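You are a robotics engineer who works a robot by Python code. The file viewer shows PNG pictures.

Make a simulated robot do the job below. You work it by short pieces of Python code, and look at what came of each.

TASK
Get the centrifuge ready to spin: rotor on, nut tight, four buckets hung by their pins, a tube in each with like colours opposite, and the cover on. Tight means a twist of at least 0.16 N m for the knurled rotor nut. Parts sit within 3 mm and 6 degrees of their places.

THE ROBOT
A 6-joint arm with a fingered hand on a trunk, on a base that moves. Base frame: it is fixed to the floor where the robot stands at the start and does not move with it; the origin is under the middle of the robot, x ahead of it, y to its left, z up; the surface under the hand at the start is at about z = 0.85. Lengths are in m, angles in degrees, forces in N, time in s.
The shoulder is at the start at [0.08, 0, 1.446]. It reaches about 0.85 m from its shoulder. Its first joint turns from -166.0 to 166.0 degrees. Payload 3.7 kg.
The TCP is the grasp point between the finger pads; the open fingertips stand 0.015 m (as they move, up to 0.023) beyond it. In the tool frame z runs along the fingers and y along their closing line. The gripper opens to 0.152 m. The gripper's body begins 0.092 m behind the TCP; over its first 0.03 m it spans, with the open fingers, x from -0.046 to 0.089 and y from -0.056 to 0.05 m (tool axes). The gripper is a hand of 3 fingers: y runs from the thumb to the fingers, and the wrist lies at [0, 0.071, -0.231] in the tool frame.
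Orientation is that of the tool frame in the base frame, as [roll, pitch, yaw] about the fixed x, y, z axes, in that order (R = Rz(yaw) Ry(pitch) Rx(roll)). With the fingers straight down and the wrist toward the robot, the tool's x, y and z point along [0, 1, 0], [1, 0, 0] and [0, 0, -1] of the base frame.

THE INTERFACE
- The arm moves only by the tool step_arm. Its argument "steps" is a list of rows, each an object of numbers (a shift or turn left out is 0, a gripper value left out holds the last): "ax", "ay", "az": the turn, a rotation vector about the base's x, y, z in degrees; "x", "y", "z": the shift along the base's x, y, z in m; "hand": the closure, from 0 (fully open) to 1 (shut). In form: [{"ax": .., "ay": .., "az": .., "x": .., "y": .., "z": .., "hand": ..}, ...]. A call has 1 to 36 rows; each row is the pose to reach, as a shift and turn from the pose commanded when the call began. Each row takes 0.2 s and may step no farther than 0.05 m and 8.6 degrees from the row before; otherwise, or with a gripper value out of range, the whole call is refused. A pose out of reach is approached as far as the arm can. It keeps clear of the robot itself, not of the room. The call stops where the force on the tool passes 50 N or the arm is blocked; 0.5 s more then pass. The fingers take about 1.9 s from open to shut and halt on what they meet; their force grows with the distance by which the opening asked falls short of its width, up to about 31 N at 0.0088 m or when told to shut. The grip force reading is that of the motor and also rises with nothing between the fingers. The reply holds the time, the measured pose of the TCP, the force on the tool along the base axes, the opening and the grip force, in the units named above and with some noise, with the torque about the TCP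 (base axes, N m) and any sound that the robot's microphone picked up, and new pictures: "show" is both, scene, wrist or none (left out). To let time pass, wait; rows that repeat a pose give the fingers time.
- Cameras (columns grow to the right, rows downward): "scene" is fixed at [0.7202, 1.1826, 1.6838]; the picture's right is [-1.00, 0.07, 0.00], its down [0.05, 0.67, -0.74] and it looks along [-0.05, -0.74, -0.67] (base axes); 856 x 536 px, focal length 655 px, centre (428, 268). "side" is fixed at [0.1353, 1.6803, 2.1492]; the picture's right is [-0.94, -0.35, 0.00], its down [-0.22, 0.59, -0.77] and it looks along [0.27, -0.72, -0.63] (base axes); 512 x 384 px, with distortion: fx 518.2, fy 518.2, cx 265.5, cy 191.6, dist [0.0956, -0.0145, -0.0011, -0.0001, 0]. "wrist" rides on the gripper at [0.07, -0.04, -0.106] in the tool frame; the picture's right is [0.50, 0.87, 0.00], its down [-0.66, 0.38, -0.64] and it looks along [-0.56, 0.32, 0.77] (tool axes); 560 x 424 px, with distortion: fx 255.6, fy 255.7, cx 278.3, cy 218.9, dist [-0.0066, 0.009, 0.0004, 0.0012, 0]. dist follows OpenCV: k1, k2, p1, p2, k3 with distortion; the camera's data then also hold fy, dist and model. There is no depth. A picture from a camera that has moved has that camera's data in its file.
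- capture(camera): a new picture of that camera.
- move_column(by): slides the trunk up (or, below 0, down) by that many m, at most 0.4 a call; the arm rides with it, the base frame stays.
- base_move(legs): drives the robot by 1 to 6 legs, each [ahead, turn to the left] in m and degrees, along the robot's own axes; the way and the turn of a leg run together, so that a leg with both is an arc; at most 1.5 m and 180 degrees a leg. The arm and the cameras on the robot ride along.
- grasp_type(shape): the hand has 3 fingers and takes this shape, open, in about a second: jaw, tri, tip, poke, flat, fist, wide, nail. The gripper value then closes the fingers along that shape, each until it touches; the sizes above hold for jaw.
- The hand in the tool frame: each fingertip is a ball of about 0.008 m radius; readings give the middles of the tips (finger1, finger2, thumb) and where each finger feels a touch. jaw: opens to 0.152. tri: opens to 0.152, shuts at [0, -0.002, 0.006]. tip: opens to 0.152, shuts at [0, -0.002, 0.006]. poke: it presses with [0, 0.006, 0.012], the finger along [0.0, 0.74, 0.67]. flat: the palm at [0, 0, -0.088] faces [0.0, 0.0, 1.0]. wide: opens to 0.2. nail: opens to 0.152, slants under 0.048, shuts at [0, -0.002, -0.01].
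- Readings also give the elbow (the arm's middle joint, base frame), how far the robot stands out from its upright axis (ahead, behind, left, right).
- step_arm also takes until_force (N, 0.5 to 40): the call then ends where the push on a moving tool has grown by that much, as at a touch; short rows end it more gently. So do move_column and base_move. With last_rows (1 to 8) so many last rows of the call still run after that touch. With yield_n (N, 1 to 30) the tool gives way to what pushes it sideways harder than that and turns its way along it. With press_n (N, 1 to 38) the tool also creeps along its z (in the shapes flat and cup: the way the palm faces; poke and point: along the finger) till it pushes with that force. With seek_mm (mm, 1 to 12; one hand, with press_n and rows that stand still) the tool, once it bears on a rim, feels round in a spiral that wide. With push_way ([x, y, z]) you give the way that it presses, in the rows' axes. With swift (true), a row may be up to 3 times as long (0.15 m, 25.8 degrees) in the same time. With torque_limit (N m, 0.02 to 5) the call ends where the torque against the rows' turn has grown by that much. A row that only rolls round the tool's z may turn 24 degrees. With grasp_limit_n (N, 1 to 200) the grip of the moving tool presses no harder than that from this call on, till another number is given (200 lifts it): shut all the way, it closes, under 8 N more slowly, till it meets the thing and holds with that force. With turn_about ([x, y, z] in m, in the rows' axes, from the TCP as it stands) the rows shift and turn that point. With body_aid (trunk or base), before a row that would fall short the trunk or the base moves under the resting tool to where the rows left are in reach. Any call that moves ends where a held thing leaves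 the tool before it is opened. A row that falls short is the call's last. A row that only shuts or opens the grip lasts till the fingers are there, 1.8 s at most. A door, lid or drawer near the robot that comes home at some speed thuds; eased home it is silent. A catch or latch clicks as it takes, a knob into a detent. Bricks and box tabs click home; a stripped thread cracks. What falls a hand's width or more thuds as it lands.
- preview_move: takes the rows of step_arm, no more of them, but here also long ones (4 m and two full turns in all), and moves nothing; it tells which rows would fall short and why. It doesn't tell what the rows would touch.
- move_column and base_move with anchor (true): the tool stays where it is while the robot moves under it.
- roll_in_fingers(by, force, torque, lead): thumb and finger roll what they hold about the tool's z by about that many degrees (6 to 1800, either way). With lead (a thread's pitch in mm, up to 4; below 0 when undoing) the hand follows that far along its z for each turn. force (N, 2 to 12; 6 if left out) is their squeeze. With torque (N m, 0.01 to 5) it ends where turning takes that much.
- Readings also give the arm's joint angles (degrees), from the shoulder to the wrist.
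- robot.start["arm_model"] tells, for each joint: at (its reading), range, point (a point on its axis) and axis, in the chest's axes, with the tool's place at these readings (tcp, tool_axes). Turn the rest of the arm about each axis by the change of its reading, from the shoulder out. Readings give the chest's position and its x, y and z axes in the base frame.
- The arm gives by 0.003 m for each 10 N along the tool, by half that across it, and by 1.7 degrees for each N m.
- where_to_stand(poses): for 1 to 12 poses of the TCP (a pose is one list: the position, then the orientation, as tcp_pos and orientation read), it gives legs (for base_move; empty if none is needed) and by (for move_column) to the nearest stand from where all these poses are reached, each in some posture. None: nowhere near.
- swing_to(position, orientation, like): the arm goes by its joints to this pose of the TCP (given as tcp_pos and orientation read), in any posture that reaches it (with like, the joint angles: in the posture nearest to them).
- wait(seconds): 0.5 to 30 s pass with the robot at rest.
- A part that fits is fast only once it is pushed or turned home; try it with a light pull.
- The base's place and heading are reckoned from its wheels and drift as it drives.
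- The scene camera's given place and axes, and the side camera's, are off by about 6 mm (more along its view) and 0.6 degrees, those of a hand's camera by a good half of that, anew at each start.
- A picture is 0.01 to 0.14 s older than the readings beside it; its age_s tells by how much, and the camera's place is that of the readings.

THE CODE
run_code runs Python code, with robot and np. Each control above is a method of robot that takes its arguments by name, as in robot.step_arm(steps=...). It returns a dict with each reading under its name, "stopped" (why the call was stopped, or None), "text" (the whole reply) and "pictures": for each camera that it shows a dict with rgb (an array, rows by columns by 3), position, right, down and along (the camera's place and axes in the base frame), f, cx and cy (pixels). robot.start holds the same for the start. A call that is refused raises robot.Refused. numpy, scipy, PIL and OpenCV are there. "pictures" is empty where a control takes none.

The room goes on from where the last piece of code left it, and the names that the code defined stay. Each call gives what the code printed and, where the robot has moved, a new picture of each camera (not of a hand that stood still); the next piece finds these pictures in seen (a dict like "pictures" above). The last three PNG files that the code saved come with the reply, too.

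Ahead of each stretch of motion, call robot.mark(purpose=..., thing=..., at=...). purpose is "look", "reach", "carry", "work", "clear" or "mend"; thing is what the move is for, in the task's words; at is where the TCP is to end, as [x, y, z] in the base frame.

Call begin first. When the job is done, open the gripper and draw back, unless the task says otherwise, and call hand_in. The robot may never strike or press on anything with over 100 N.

Request:
begin()

```text
The code runs in /workdir/runs/start0.
time_s: 0.0
tcp_pos: [0.5274, -0.1001, 0.9228]
orientation: [180.0, -0.1, 90.0]
contact_force: [0.0, -0.1, -1.2]
torque: [0.0, -0.02, -0.01]
gripper_width: 0.1518
grip_force: 0.1
shape: jaw
fingertips: [[0.0729, 0.0419, 0.0062], [-0.0726, 0.042, 0.0061], [0.0001, -0.0844, 0.0066]]
joint angles: [11.0, 49.4, 0.0, 26.5, -7.8, -115.2, -11.8]
elbow: [0.3554, -0.0529, 1.2504]
trunk travel left (down, up): [-0.807, 0.033]
robot x, y, heading: [-0.0006, -0.0014, -0.1]
stands out: [0.654, 0.268, 0.304, 0.304]
chest position: [0.0004, -0.0005, 1.4461]
chest axes: [[1.0, 0.0, 0.0], [0.0, 1.0, 0.0], [0.0, 0.0, 1.0]]
at 0 s; pictures: scene, wrist, side
```

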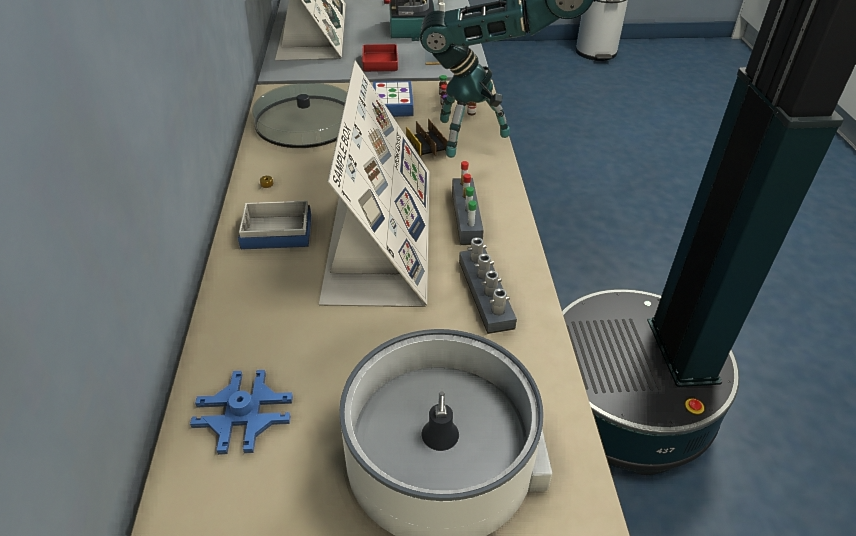

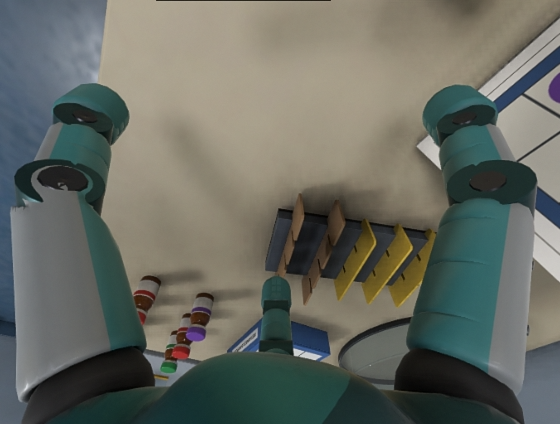

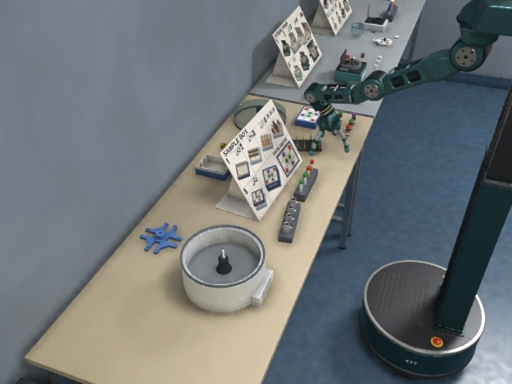

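```python
import cv2, json
from PIL import Image
print(robot.start.keys())
for k,v in robot.start.items():
    if k not in('pictures',): print(k, v if k!='text' else '')
for k,p in robot.start['pictures'].items():
    print(k,{a:(b if a!='rgb' else b.shape) for a,b in p.items()})
def crop(p,box,s,name):
    im=p['rgb'] if isinstance(p,dict) else p
    x0,y0,x1,y1=box
    c=cv2.resize(np.ascontiguousarray(im[y0:y1,x0:x1]),None,fx=s,fy=s,interpolation=cv2.INTER_CUBIC)
    Image.fromarray(c).save(name)
S0=robot.start['pictures']
crop(S0['scene'],(170,310,570,536),3,'a.png')
crop(S0['scene'],(400,130,560,350),5,'b.png')
crop(S0['scene'],(220,60,400,270),5,'c.png')
```

```text
dict_keys(['stopped', 'text', 'time_s', 'tcp_pos', 'orientation', 'contact_force', 'torque', 'gripper_width', 'grip_force', 'shape', 'fingertips', 'joint angles', 'elbow', 'trunk travel left (down, up)', 'robot x, y, heading', 'stands out', 'chest position', 'chest axes', 'pictures', 'arm_model'])
stopped None
text 
time_s 0.0
tcp_pos [0.5274, -0.1001, 0.9228]
orientation [180.0, -0.1, 90.0]
contact_force [0.0, -0.1, -1.2]
torque [0.0, -0.02, -0.01]
gripper_width 0.1518
grip_force 0.1
shape jaw
fingertips [[0.0729, 0.0419, 0.0062], [-0.0726, 0.042, 0.0061], [0.0001, -0.0844, 0.0066]]
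joint angles [11.0, 49.4, 0.0, 26.5, -7.8, -115.2, -11.8]
elbow [0.3554, -0.0529, 1.2504]
trunk travel left (down, up) [-0.807, 0.033]
robot x, y, heading [-0.0006, -0.0014, -0.1]
stands out [0.654, 0.268, 0.304, 0.304]
chest position [0.0004, -0.0005, 1.4461]
chest axes [[1.0, 0.0, 0.0], [0.0, 1.0, 0.0], [0.0, 0.0, 1.0]]
arm_model {'at': [11.01, 49.43, 0.0, 26.46, -7.79, -115.17, -11.8], 'range': [[-164.0, 164.0], [-66.0, 124.0], [0.0, 0.0], [2.0, 147.0], [-164.0, 164.0], [-115.0, 55.0], [-172.0, 172.0]], 'point': [[0.0799, 0.0001, 0.0983], [0.0799, 0.0001, 0.0001], [0.1563, -0.0148, -0.0665], [0.3568, -0.0538, -0.1952], [0.4282, -0.0677, -0.2497], [0.5976, -0.1006, -0.293], [0.5526, -0.1006, -0.3466]], 'axis': [[0.0, 0.0, -1.0], [-0.1909, -0.9816, 0.0], [0.0, 0.0, 0.0], [-0.1909, -0.9816, 0.0], [0.952, -0.1852, -0.2436], [-0.1567, -0.9789, 0.1315], [-0.6427, 0.0, -0.7661]], 'slides': [False, False, False, False, False, False, False], 'tcp': [0.5269, -0.1006, -0.5236], 'tool_axes': [[0.0, 1.0, 0.0], [1.0, 0.0, 0.0001], [0.0001, 0.0, -1.0]]}
scene {'position': array([0.7202, 1.1826, 1.6838]), 'right': array([-0.9974,  0.0725,  0.    ]), 'down': array([ 0.0484,  0.6663, -0.7441]), 'along': array([-0.0539, -0.7421, -0.6681]), 'f': 655.4, 'cx': 428.0, 'cy': 268.0, 'age_s': 0.087, 'rgb': (536, 856, 3)}
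wrist {'position': array([ 0.4854, -0.0305,  1.0287]), 'right': array([ 8.649e-01,  5.019e-01, -8.000e-04]), 'down': array([ 0.3845, -0.6616,  0.6437]), 'along': array([ 0.3225, -0.5571, -0.7652]), 'f': 255.6, 'cx': 278.3, 'cy': 218.9, 'fy': 255.7, 'dist': array([-0.0066,  0.009 ,  0.0004,  0.0012,  0.    ]), 'model': 'radial', 'age_s': 0.029, 'rgb': (424, 560, 3)}
side {'position': array([0.1353, 1.6803, 2.1492]), 'right': array([-0.9363, -0.3513,  0.    ]), 'down': array([-0.2225,  0.5931, -0.7738]), 'along': array([ 0.2718, -0.7245, -0.6335]), 'f': 518.2, 'cx': 265.5, 'cy': 191.6, 'fy': 518.2, 'dist': array([ 0.0956, -0.0145, -0.0011, -0.0001,  0.    ]), 'model': 'radial', 'age_s': 0.067, 'rgb': (384, 512, 3)}
at 0 s; pictures: a.png, b.png, c.png
```

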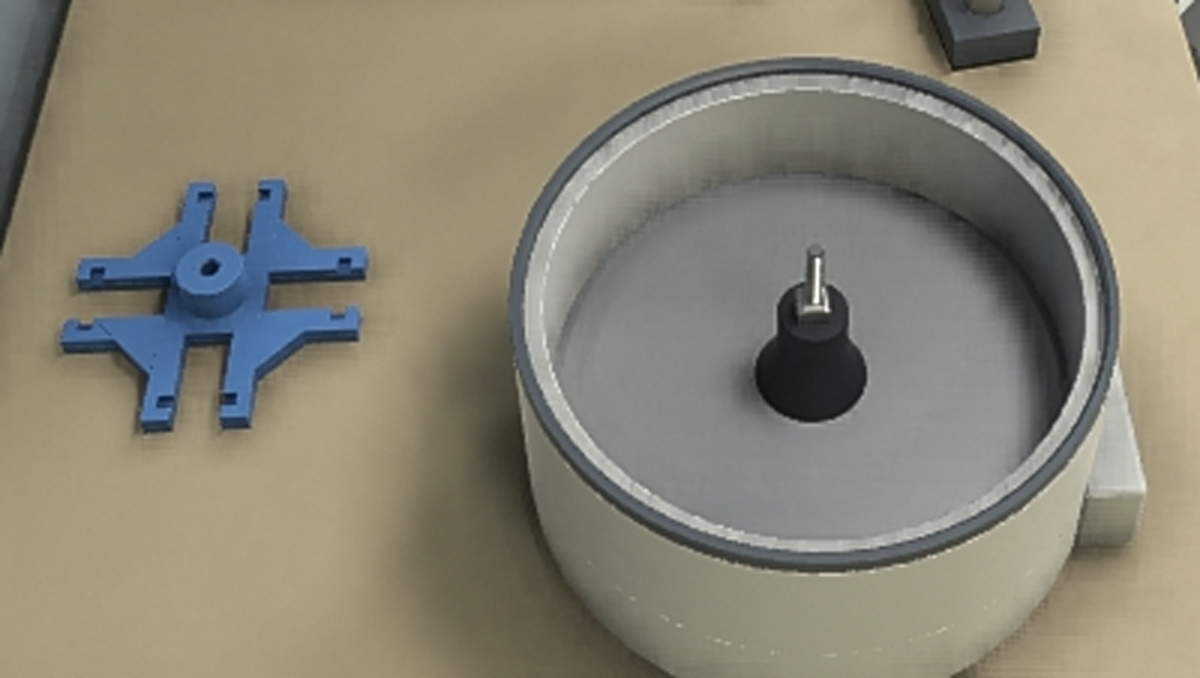

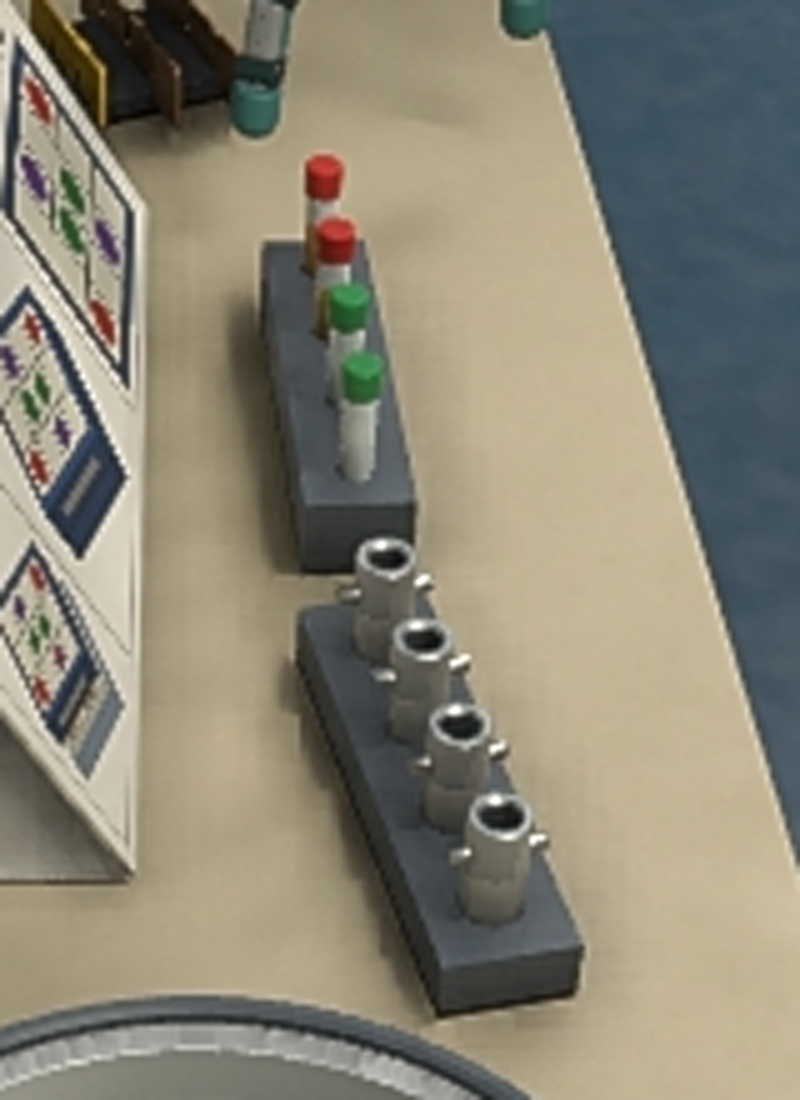

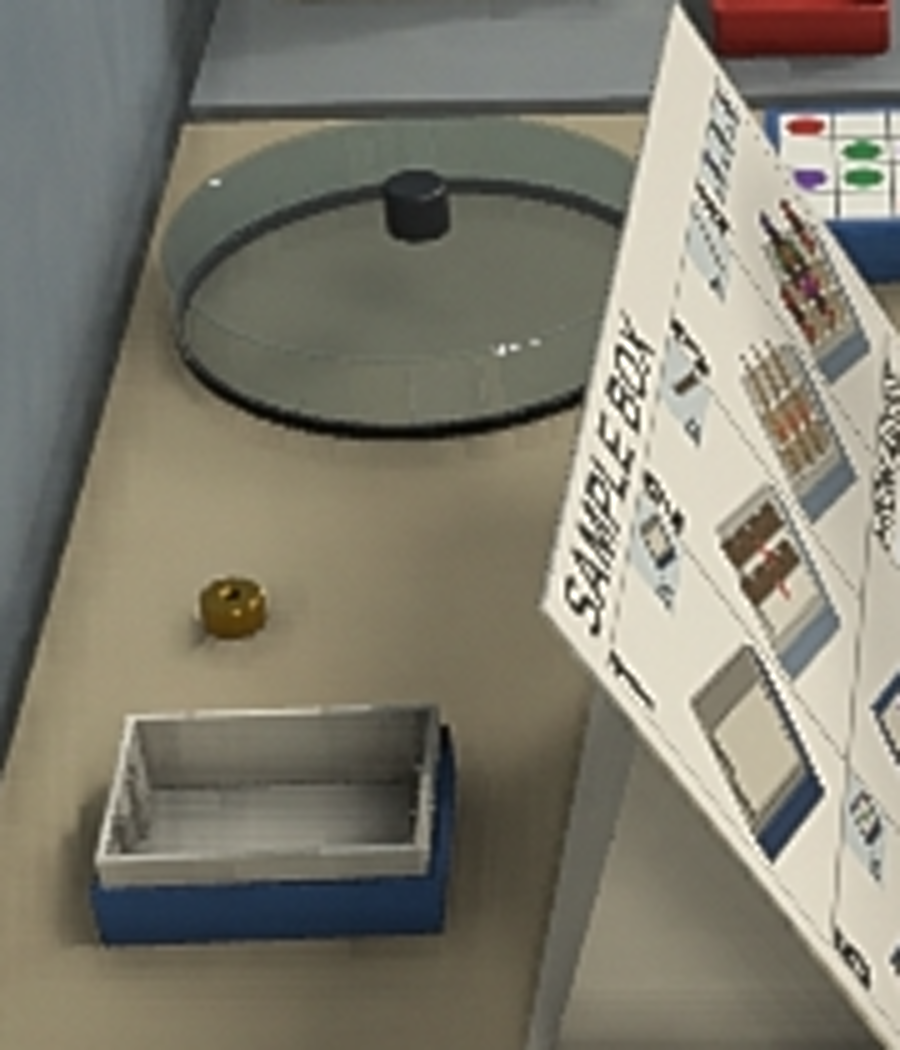

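```python
from scipy.spatial.transform import Rotation as Rot
from scipy.optimize import least_squares
np.set_printoptions(precision=4,suppress=True,linewidth=150)
def K(p): return np.array([[p['f'],0,p['cx']],[0,p.get('fy',p['f']),p['cy']],[0,0,1.]])
def D(p): return np.array(p.get('dist',np.zeros(5)),float)
def RC(p):
    R=np.array([p['right'],p['down'],p['along']],float)
    u,s,vt=np.linalg.svd(R); return u@vt
def ray(p,uv):
    n=cv2.undistortPoints(np.array([[uv]],float),K(p),D(p))[0,0]
    d=RC(p).T@np.array([n[0],n[1],1]); return np.array(p['position'],float),d/np.linalg.norm(d)
def hit(p,uv,z):
    o,d=ray(p,uv); return o+d*(z-o[2])/d[2]
def proj(p,X):
    X=np.atleast_2d(np.array(X,float)); c=(X-p['position'])@RC(p).T
    uv,_=cv2.projectPoints(c,np.zeros(3),np.zeros(3),K(p),D(p)); return uv[:,0,:]
def tri(obs):
    A=np.zeros((3,3));b=np.zeros(3)
    for p,uv in obs:
        o,d=ray(p,uv);M=np.eye(3)-np.outer(d,d);A+=M;b+=M@o
    X=np.linalg.solve(A,b)
    return X,[proj(p,X)[0]-np.array(uv) for p,uv in obs]
def avg(cam,n=6):
    ps=[robot.capture(camera=cam)['pictures'][cam] for i in range(n)]
    p=dict(ps[-1]); p['rgb']=np.mean([q['rgb'].astype(float) for q in ps],0).round().astype(np.uint8)
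    for k in('position','right','down','along'): p[k]=np.mean([q[k] for q in ps],0)
    return p
def gcrop(p,box,s,name,step=10,pts=None,gain=1.0):
    im=p['rgb'] if isinstance(p,dict) else p
    x0,y0,x1,y1=box
    c=cv2.resize(np.ascontiguousarray(im[y0:y1,x0:x1]),None,fx=s,fy=s,interpolation=cv2.INTER_CUBIC)
    if gain!=1: c=(255*(c/255.)**(1/gain)).astype(np.uint8)
    if step:
        for x in range((x0+step-1)//step*step,x1,step):
            X=int(round((x-x0+.5)*s-.5)); cv2.line(c,(X,0),(X,8),(255,255,0),1); cv2.putText(c,str(x),(X-10,20),0,.38,(255,255,0),1)
        for y in range((y0+step-1)//step*step,y1,step):
            Y=int(round((y-y0+.5)*s-.5)); cv2.line(c,(0,Y),(8,Y),(255,255,0),1); cv2.putText(c,str(y),(10,Y+4),0,.38,(255,255,0),1)
    if pts is not None:
        for u,v in pts:
            if abs(u)<5000 and abs(v)<5000: cv2.circle(c,(int(round((u-x0+.5)*s-.5)),int(round((v-y0+.5)*s-.5))),1,(255,0,255),-1)
    Image.fromarray(c).save(name)
def unc(box,s,X,Y): return ((X+.5)/s-.5+box[0],(Y+.5)/s-.5+box[1])
r=robot.capture(camera='scene'); print(r['text'])
sc=avg('scene',10); sd=avg('side',10)
gcrop(sc,(180,355,305,465),9,'a.png')
gcrop(sc,(405,380,480,460),12,'b.png',gain=1.3)
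gcrop(sd,(130,90,370,320),5,'c.png')
for n,uv,z in [('rotor',(240,400),.875),('nut',(266,180),.865),('knob',(303,97),.92),('b1',(477,241),.92),('b4',(500,293),.92),('t1',(465,164),.94),('t4',(472,204),.94)]:
    print(n,hit(sc,uv,z))
```

```text
taken
rotor [0.9594 0.5609 0.875 ]
nut [ 0.9884 -0.0416  0.865 ]
knob [ 0.9195 -0.3158  0.92  ]
b1 [0.5638 0.2669 0.92  ]
b4 [0.5429 0.4053 0.92  ]
t1 [0.5607 0.0415 0.94  ]
t4 [0.5633 0.1803 0.94  ]
at 0 s; pictures: a.png, b.png, c.png
```

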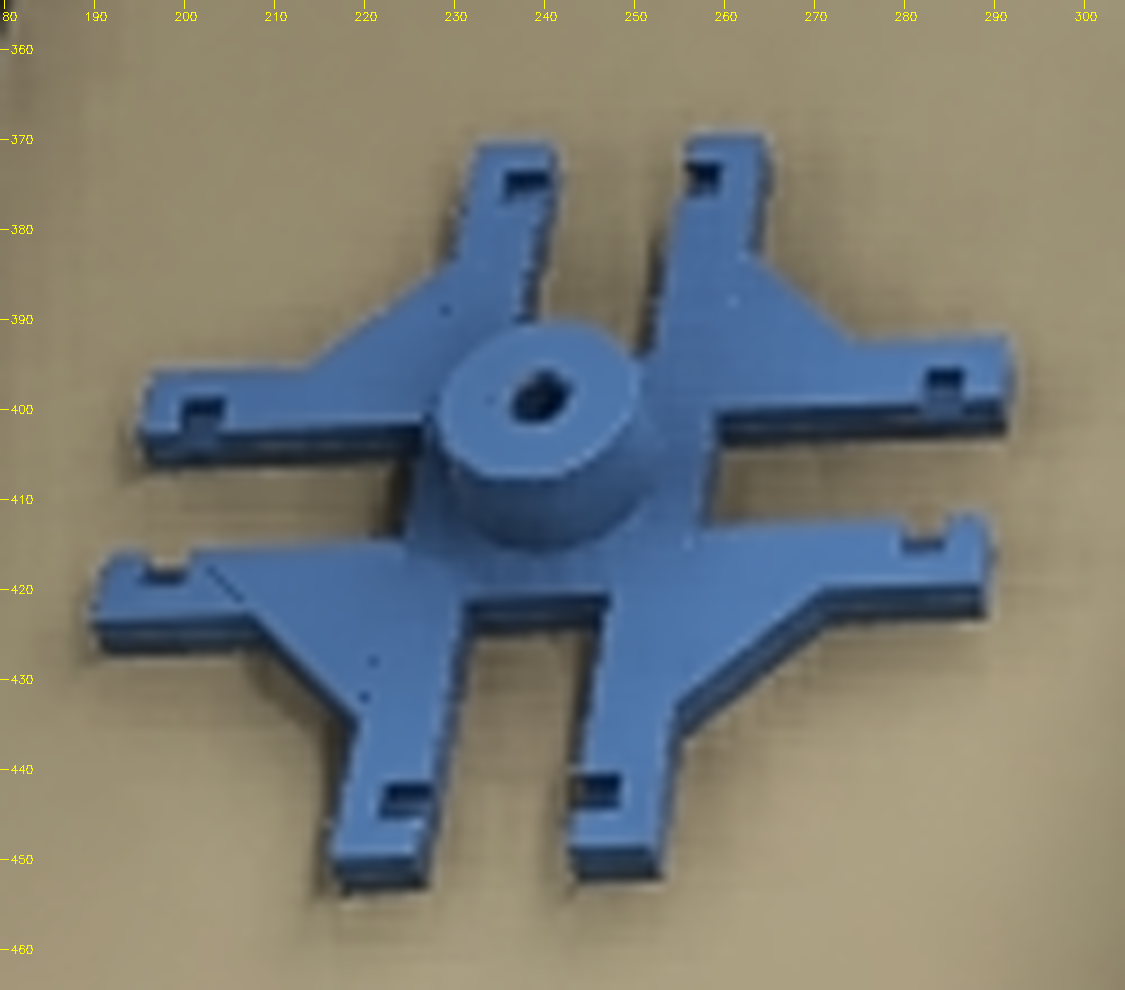

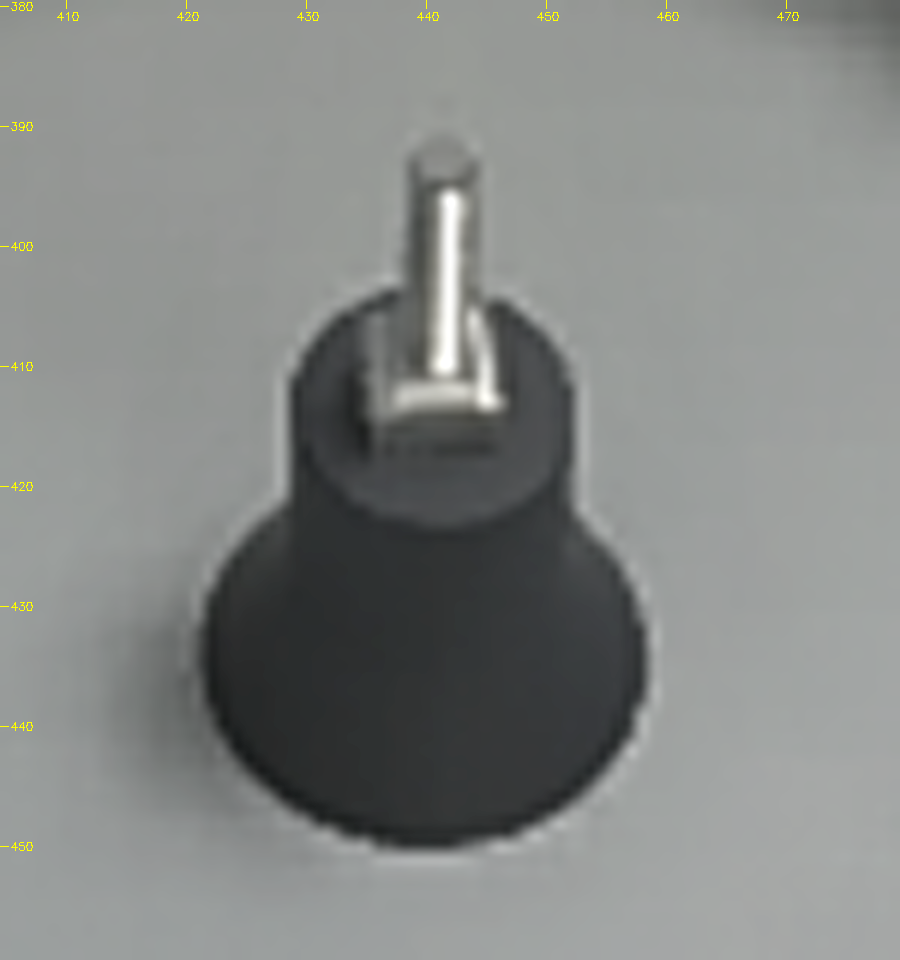

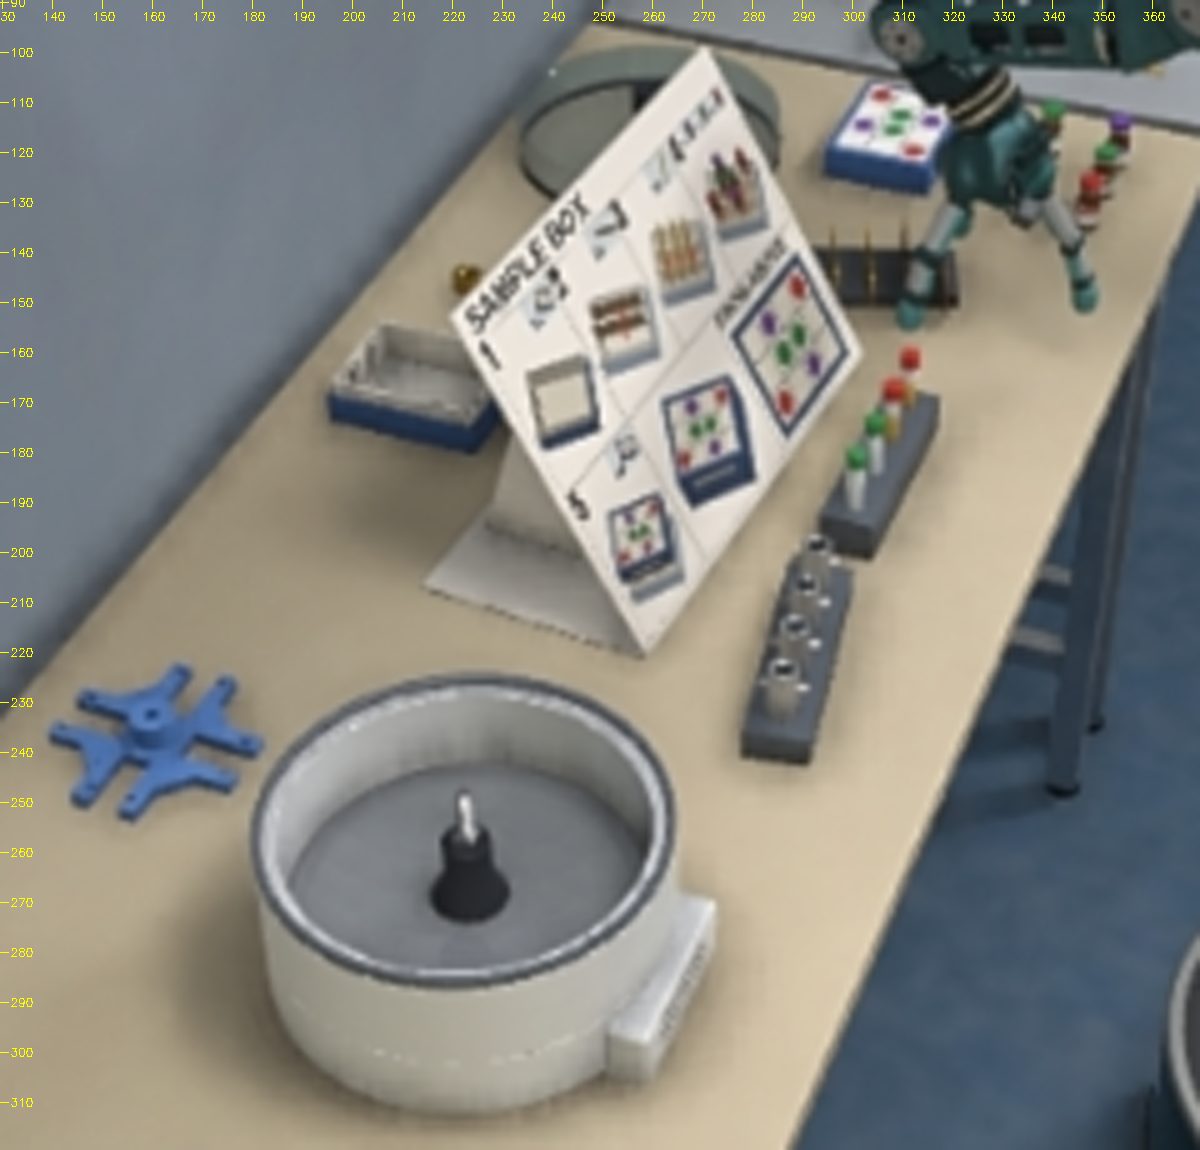

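```python
bs=(130,90,370,320)
def U(X,Y): return unc(bs,5,X,Y)
pairs={
'studtop':((441.4,392.8),U(464,795)),
'hubtop':((239.6,398.8),U(151,715)),
'nut':((266.2,178.5),U(467,272)),
'b4':((499.7,292.5),U(783,669)),
'b1':((477,240.8),U(817,543)),
't1':((464.5,163),U(910,353)),
't4':((472,202.3),U(857,452)),
'signTopNear':((328.5,180.5),U(450,318)),
'signTopFar':((355.3,60.5),U(703,46)),
'signBotNear':((426.5,305),U(644,655)),
'signBotFar':((429.5,171.5),U(863,352)),
'signbase':((319,304.5),U(424,586)),
'rackB':((487.5,332.5),U(743,757)),
}
for k,(a,b) in pairs.items():
    X,e=tri([(sc,a),(sd,b)]); print(k,X,np.round(e,1).tolist())
for uv in [(508,140),(563,310),(628,530),(258,84),(132,533)]: print(uv,hit(sc,uv,.85))
gcrop(sc,(330,320,560,536),5,'a.png',step=20)
gcrop(sc,(450,225,525,340),10,'b.png')
gcrop(sc,(440,150,495,250),10,'c.png')
```

```text
studtop [0.6642 0.6526 0.9809] [[-0.2, 1.7], [0.3, -0.7]]
hubtop [0.9688 0.5402 0.8472] [[-0.4, 1.6], [0.4, -0.6]]
nut [ 0.9901 -0.0577  0.8521] [[0.8, 2.3], [-0.1, -1.2]]
b4 [0.5399 0.3913 0.9032] [[0.1, 1.8], [0.2, -0.8]]
b1 [0.5608 0.2519 0.904 ] [[0.2, 1.6], [0.1, -0.8]]
t1 [0.5584 0.0238 0.9263] [[0.4, 1.8], [0.0, -1.0]]
t4 [0.5595 0.1603 0.9246] [[0.3, 1.9], [0.1, -1.0]]
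signTopNear [0.8106 0.3381 1.1069] [[1.0, 3.5], [-0.0, -1.6]]
signTopFar [ 0.7721 -0.0675  1.1159] [[1.2, 2.5], [-0.3, -1.3]]
signBotNear [0.6623 0.3491 0.8404] [[0.0, 1.4], [0.2, -0.6]]
signBotFar [ 0.6247 -0.0735  0.8444] [[0.4, 1.6], [0.0, -0.8]]
signbase [0.859  0.3167 0.8229] [[0.0, 1.6], [0.2, -0.7]]
rackB [0.56   0.4155 0.8311] [[-0.0, 1.5], [0.2, -0.7]]
(508, 140) [ 0.4249 -0.1945  0.85  ]
(563, 310) [0.4217 0.3852 0.85  ]
(628, 530) [0.4275 0.7909 0.85  ]
(258, 84) [ 1.0674 -0.5388  0.85  ]
(132, 533) [1.0783 0.7477 0.85  ]
at 0 s; pictures: a.png, b.png, c.png
```

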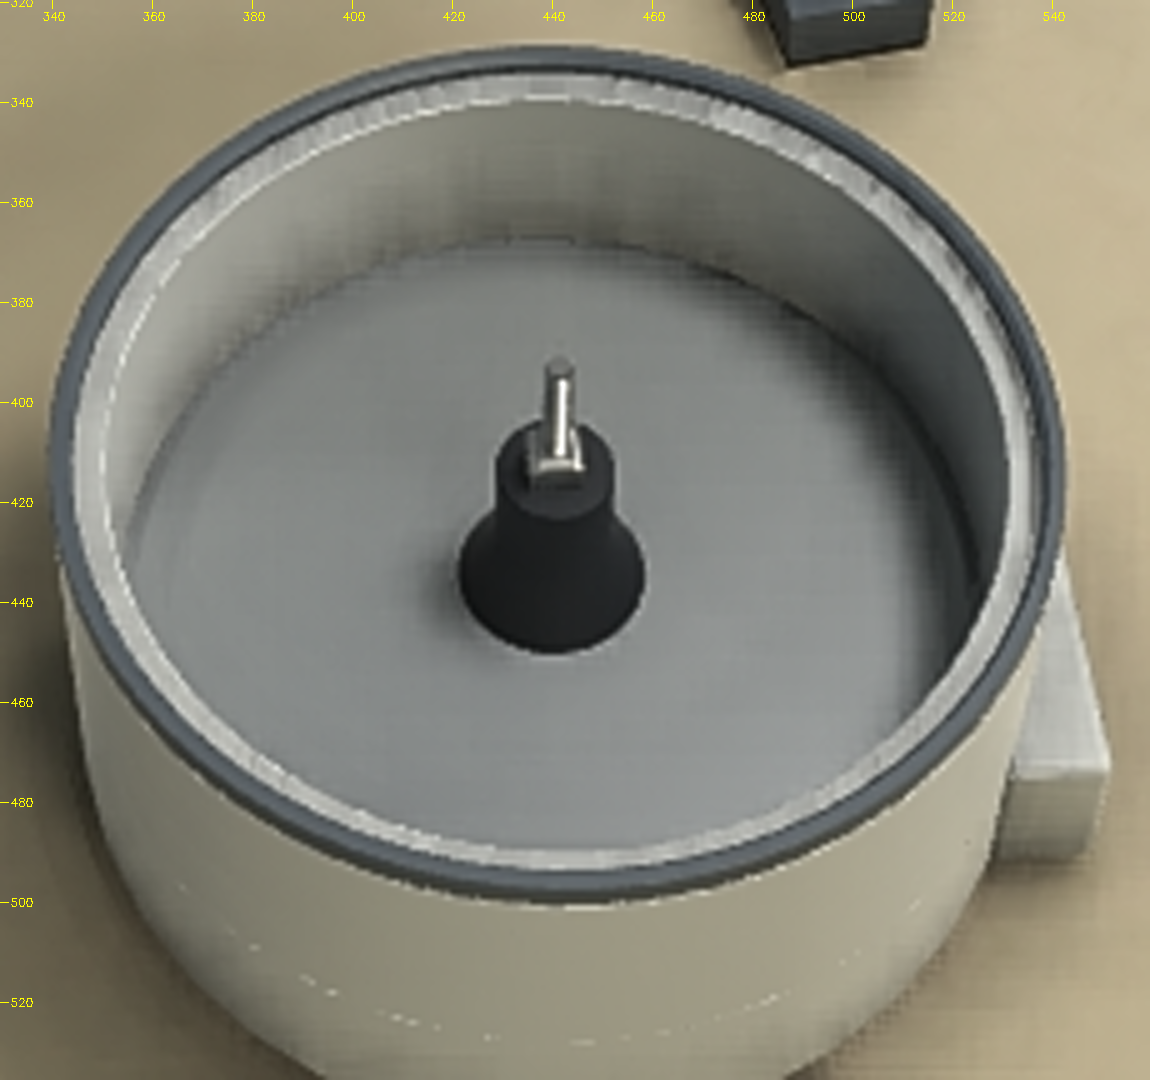

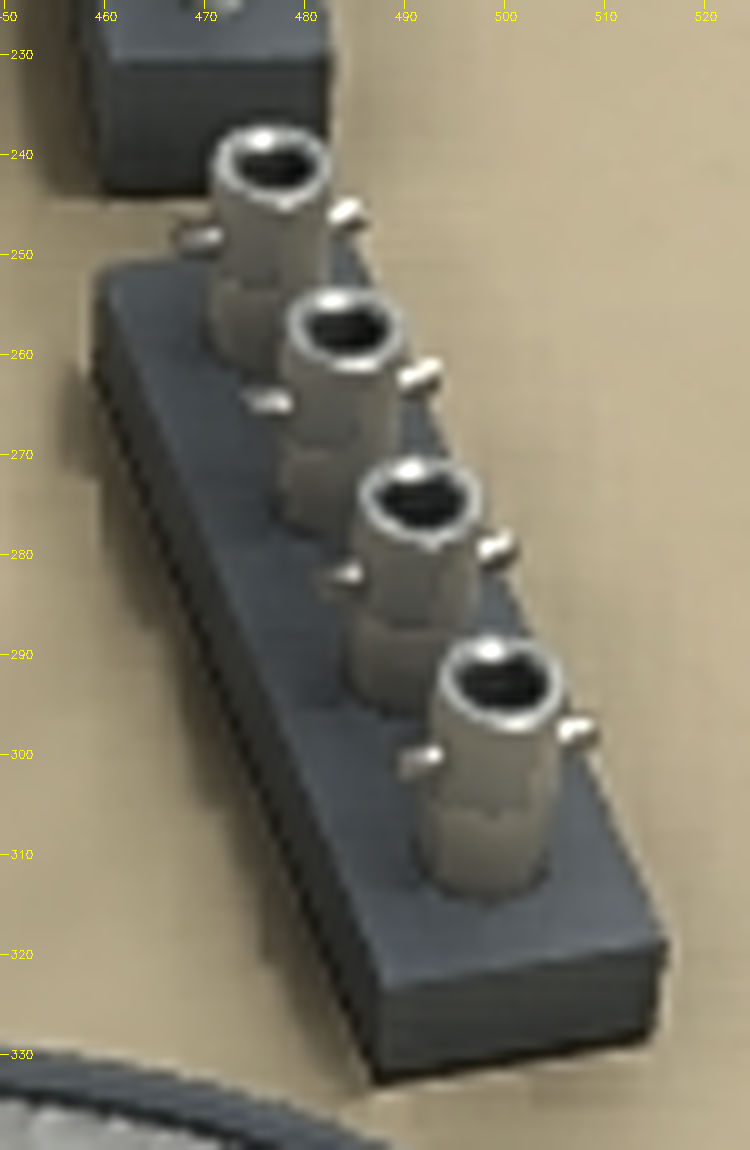

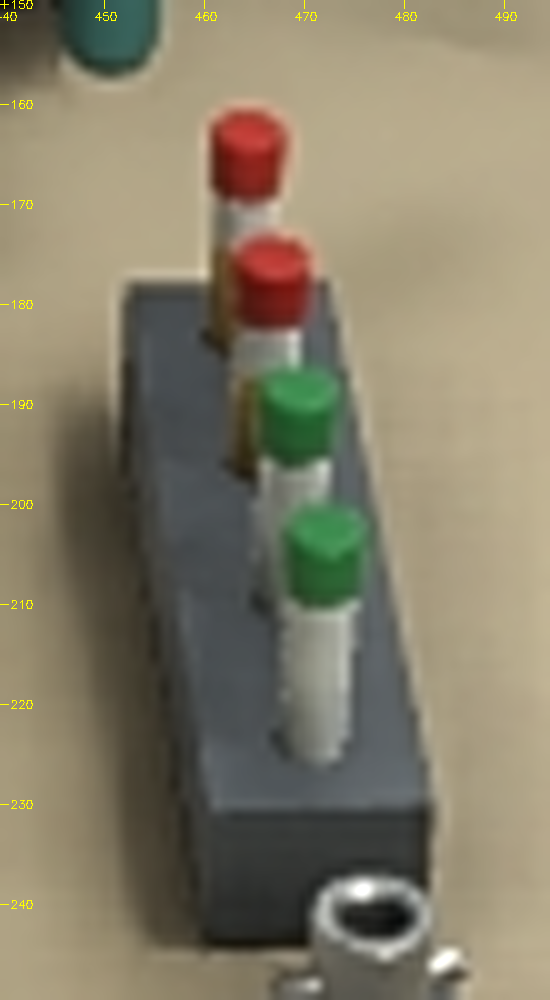

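```python
AM=robot.start['arm_model']
q0=np.array(AM['at']); PT=np.array(AM['point']); AX=np.array(AM['axis']); RG=np.array(AM['range'])
T0=np.eye(4); T0[:3,:3]=np.array(AM['tool_axes']).T; T0[:3,3]=AM['tcp']
JI=[0,1,3,4,5,6]
def fk(q,full=False):
    T=np.eye(4); pts=[]
    for i in JI:
        pts.append(T[:3,:3]@PT[i]+T[:3,3])
        a=AX[i]/np.linalg.norm(AX[i]); R=Rot.from_rotvec(a*np.radians(q[i]-q0[i])).as_matrix()
        M=np.eye(4); M[:3,:3]=R; M[:3,3]=PT[i]-R@PT[i]; T=T@M
    return (T@T0,np.array(pts)) if full else T@T0
def Rdown(yaw): return Rot.from_euler('xyz',[180,0,yaw],degrees=True).as_matrix()
def chestT(x,y,h,z):
    T=np.eye(4);T[:3,:3]=Rot.from_euler('z',h,degrees=True).as_matrix();T[:3,3]=[x,y,z];return T
def ik(pos,R,C,qi):
    Ci=np.linalg.inv(C); p=Ci[:3,:3]@np.array(pos)+Ci[:3,3]; Rr=Ci[:3,:3]@R
    def f(x):
        q=np.zeros(7);q[JI]=x;T=fk(q)
        return np.r_[(T[:3,3]-p)*1000,Rot.from_matrix(T[:3,:3]@Rr.T).as_rotvec()*300]
    lo,hi=RG[JI,0],RG[JI,1]
    s=least_squares(f,np.clip(np.array(qi,float)[JI],lo+.01,hi-.01),bounds=(lo,hi),max_nfev=60)
    q=np.zeros(7);q[JI]=s.x; return q,np.linalg.norm(s.fun)
print(np.linalg.norm(PT[3]-PT[1]),np.linalg.norm(PT[5]-PT[3]))
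C0=chestT(0,0,0,1.446)
q=q0.copy()
for yaw in range(90,-280,-20):
    q,e=ik([.527,-.1,1.0],Rdown(yaw),C0,q); print(yaw,q.round(0),round(e,1))
q=q0.copy()
for yaw in range(90,460,20):
    q,e=ik([.527,-.1,1.0],Rdown(yaw),C0,q); print(yaw,q.round(0),round(e,1))
for uv in [(342,247),(348,234)]: print(hit(sd,uv,0))
gcrop(sd,(0,0,512,384),2.5,'a.png',step=40)
gcrop(sc,(428,0,856,536),2,'b.png',step=40)
```

```text
0.3431048090598557 0.2640827900488784
90 [  11.   67.    0.    2.   -7. -112.  -11.] 26.9
70 [  14.   67.    0.    2.    4. -112.    6.] 26.2
50 [  16.   67.    0.    2.   16. -109.   24.] 30.8
30 [  19.   66.    0.    2.   26. -104.   40.] 40.4
10 [ 20.  66.   0.   2.  34. -97.  55.] 54.3
-10 [ 22.  65.   0.   2.  39. -88.  70.] 71.2
-30 [ 22.  65.   0.   2.  42. -77.  85.] 89.8
-50 [ 21.  65.   0.   2.  41. -65. 102.] 108.2
-70 [ 19.  64.   0.   2.  34. -53. 124.] 123.7
-90 [ 15.  65.   0.   2.  16. -44. 155.] 133.4
-110 [ 17.  64.   0.   2.  10. -41. 172.] 143.0
-130 [ 24.  61.   0.   2.  18. -37. 172.] 182.7
-150 [ 29.  56.   0.   2.  29. -27. 172.] 236.3
-170 [ 10.  61.   0.   2. 140.  55.  86.] 126.8
-190 [ 13.  58.   0.   2. 142.  55. 101.] 154.6
-210 [ 15.  56.   0.   2. 147.  55. 115.] 189.2
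-230 [ 17.  53.   0.   2. 153.  55. 130.] 222.5
-250 [ 17.  50.   0.   2. 162.  55. 148.] 248.9
-270 [ 14.  48.   0.   2. 164.  55. 171.] 267.7
90 [  11.   67.    0.    2.   -7. -112.  -11.] 26.9
110 [   8.   67.    0.    2.  -19. -108.  -28.] 32.9
130 [   6.   66.    0.    2.  -28. -103.  -44.] 43.7
150 [  4.  66.   0.   2. -36. -95. -59.] 58.5
170 [  3.  65.   0.   2. -40. -85. -74.] 76.0
190 [  3.  65.   0.   2. -42. -74. -89.] 94.8
210 [   4.   64.    0.    2.  -40.  -62. -107.] 112.6
230 [   7.   65.    0.    2.  -30.  -50. -131.] 126.9
250 [  11.   65.    0.    2.  -10.  -42. -165.] 134.6
270 [   6.   64.    0.    2.  -12.  -40. -172.] 150.9
290 [  -0.   60.    0.    2.  -21.  -35. -172.] 196.1
310 [  -5.   54.    0.    2.  -33.  -23. -172.] 250.4
330 [  15.   60.    0.    2. -141.   55.  -90.] 132.8
350 [  12.   58.    0.    2. -143.   55. -104.] 163.4
370 [   9.   55.    0.    2. -148.   55. -119.] 198.3
390 [   8.   52.    0.    2. -155.   55. -135.] 230.2
410 [   9.   49.    0.    2. -164.   55. -153.] 254.1
430 [  11.   48.    0.    2. -164.   55. -172.] 273.1
450 [   5.   48.    0.    2. -164.   55. -172.] 309.1
[ 0.4662 -0.4598  0.    ]
[ 0.4592 -0.5775  0.    ]
at 0 s; pictures: a.png, b.png
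```

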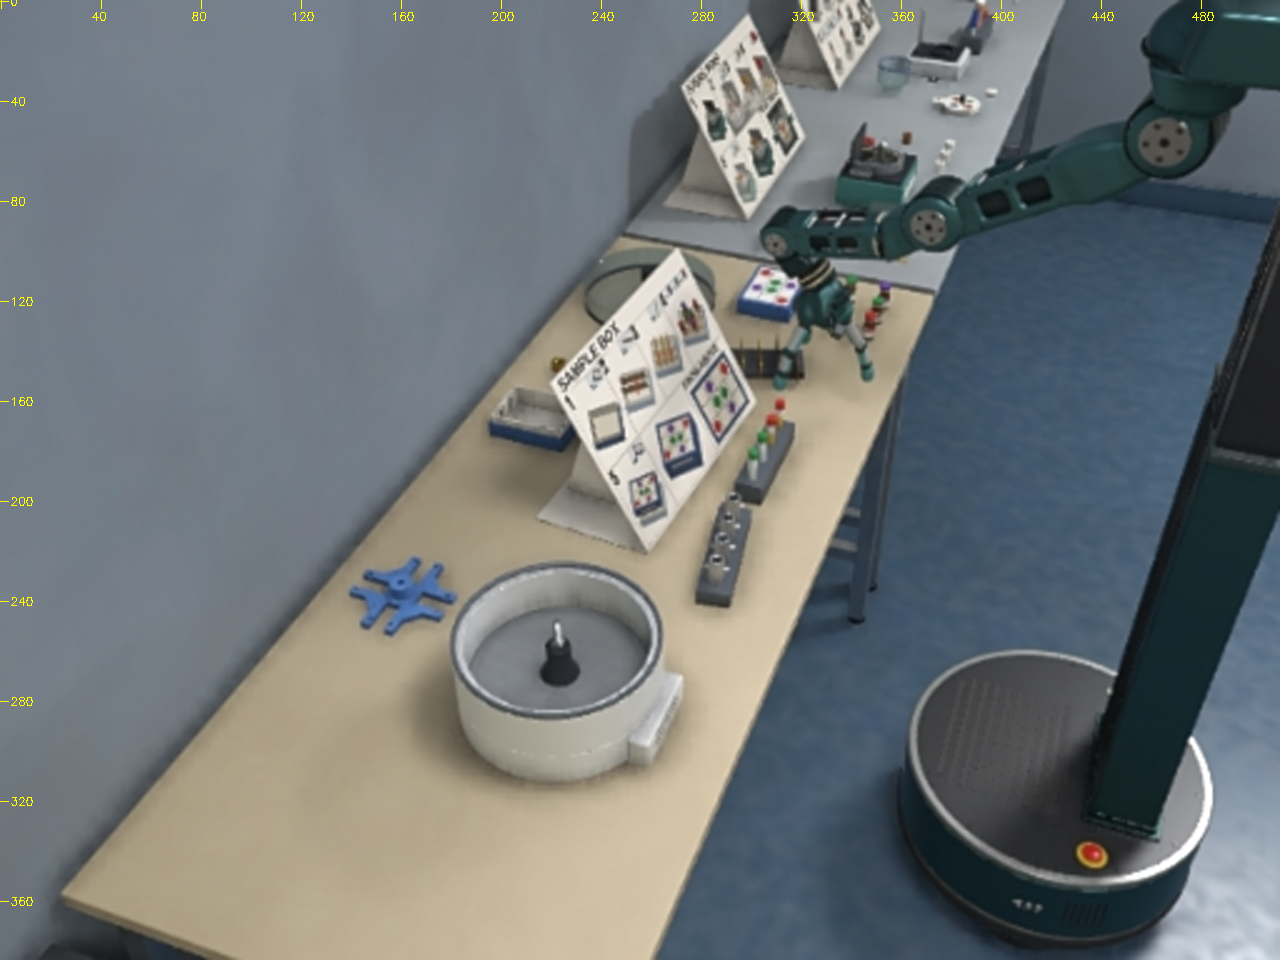

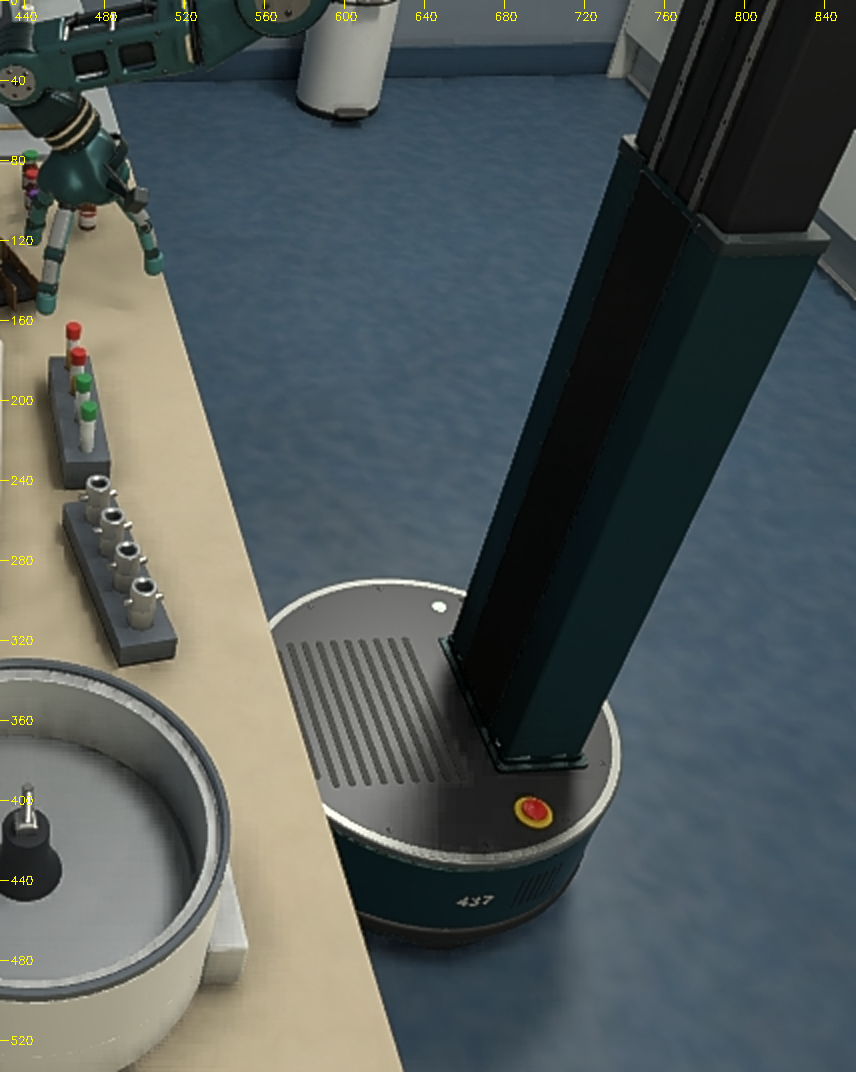

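```python
def pose(r):
    return np.array(r['tcp_pos'],float),Rot.from_euler('xyz',r['orientation'],degrees=True).as_matrix()
def tipsW(r):
    p,R=pose(r); return np.array(r['fingertips'])@R.T+p
r0=robot.start
tw=tipsW(r0); print(tw)
p,R=pose(r0)
ex=np.vstack([tw,p+R@[0,.071,-.231],r0['elbow'],p+R@[.07,-.04,-.106]])
print(proj(sc,ex),proj(sd,ex))
gcrop(sc,(410,10,530,170),7,'a.png',pts=proj(sc,ex))
gcrop(sd,(295,65,390,165),10,'b.png',pts=proj(sd,ex))
wr0=avg('wrist',6)
gcrop(wr0,(0,0,560,424),2,'c.png',step=40,pts=proj(wr0,tw))
```

```text
[[ 0.5693 -0.0272  0.9167]
 [ 0.5694 -0.1727  0.9166]
 [ 0.443  -0.1     0.9162]]
[[457.0313 155.8784]
 [450.4058 122.2424]
 [509.2916 136.4932]
 [442.2239  35.12  ]
 [574.624   -9.1146]
 [498.0406 106.7616]] [[312.5034 153.7813]
 [322.1599 135.5401]
 [346.8691 150.5009]
 [314.3279  92.6152]
 [377.1729  85.7775]
 [334.4464 134.1198]]
at 0 s; pictures: a.png, b.png, c.png
```

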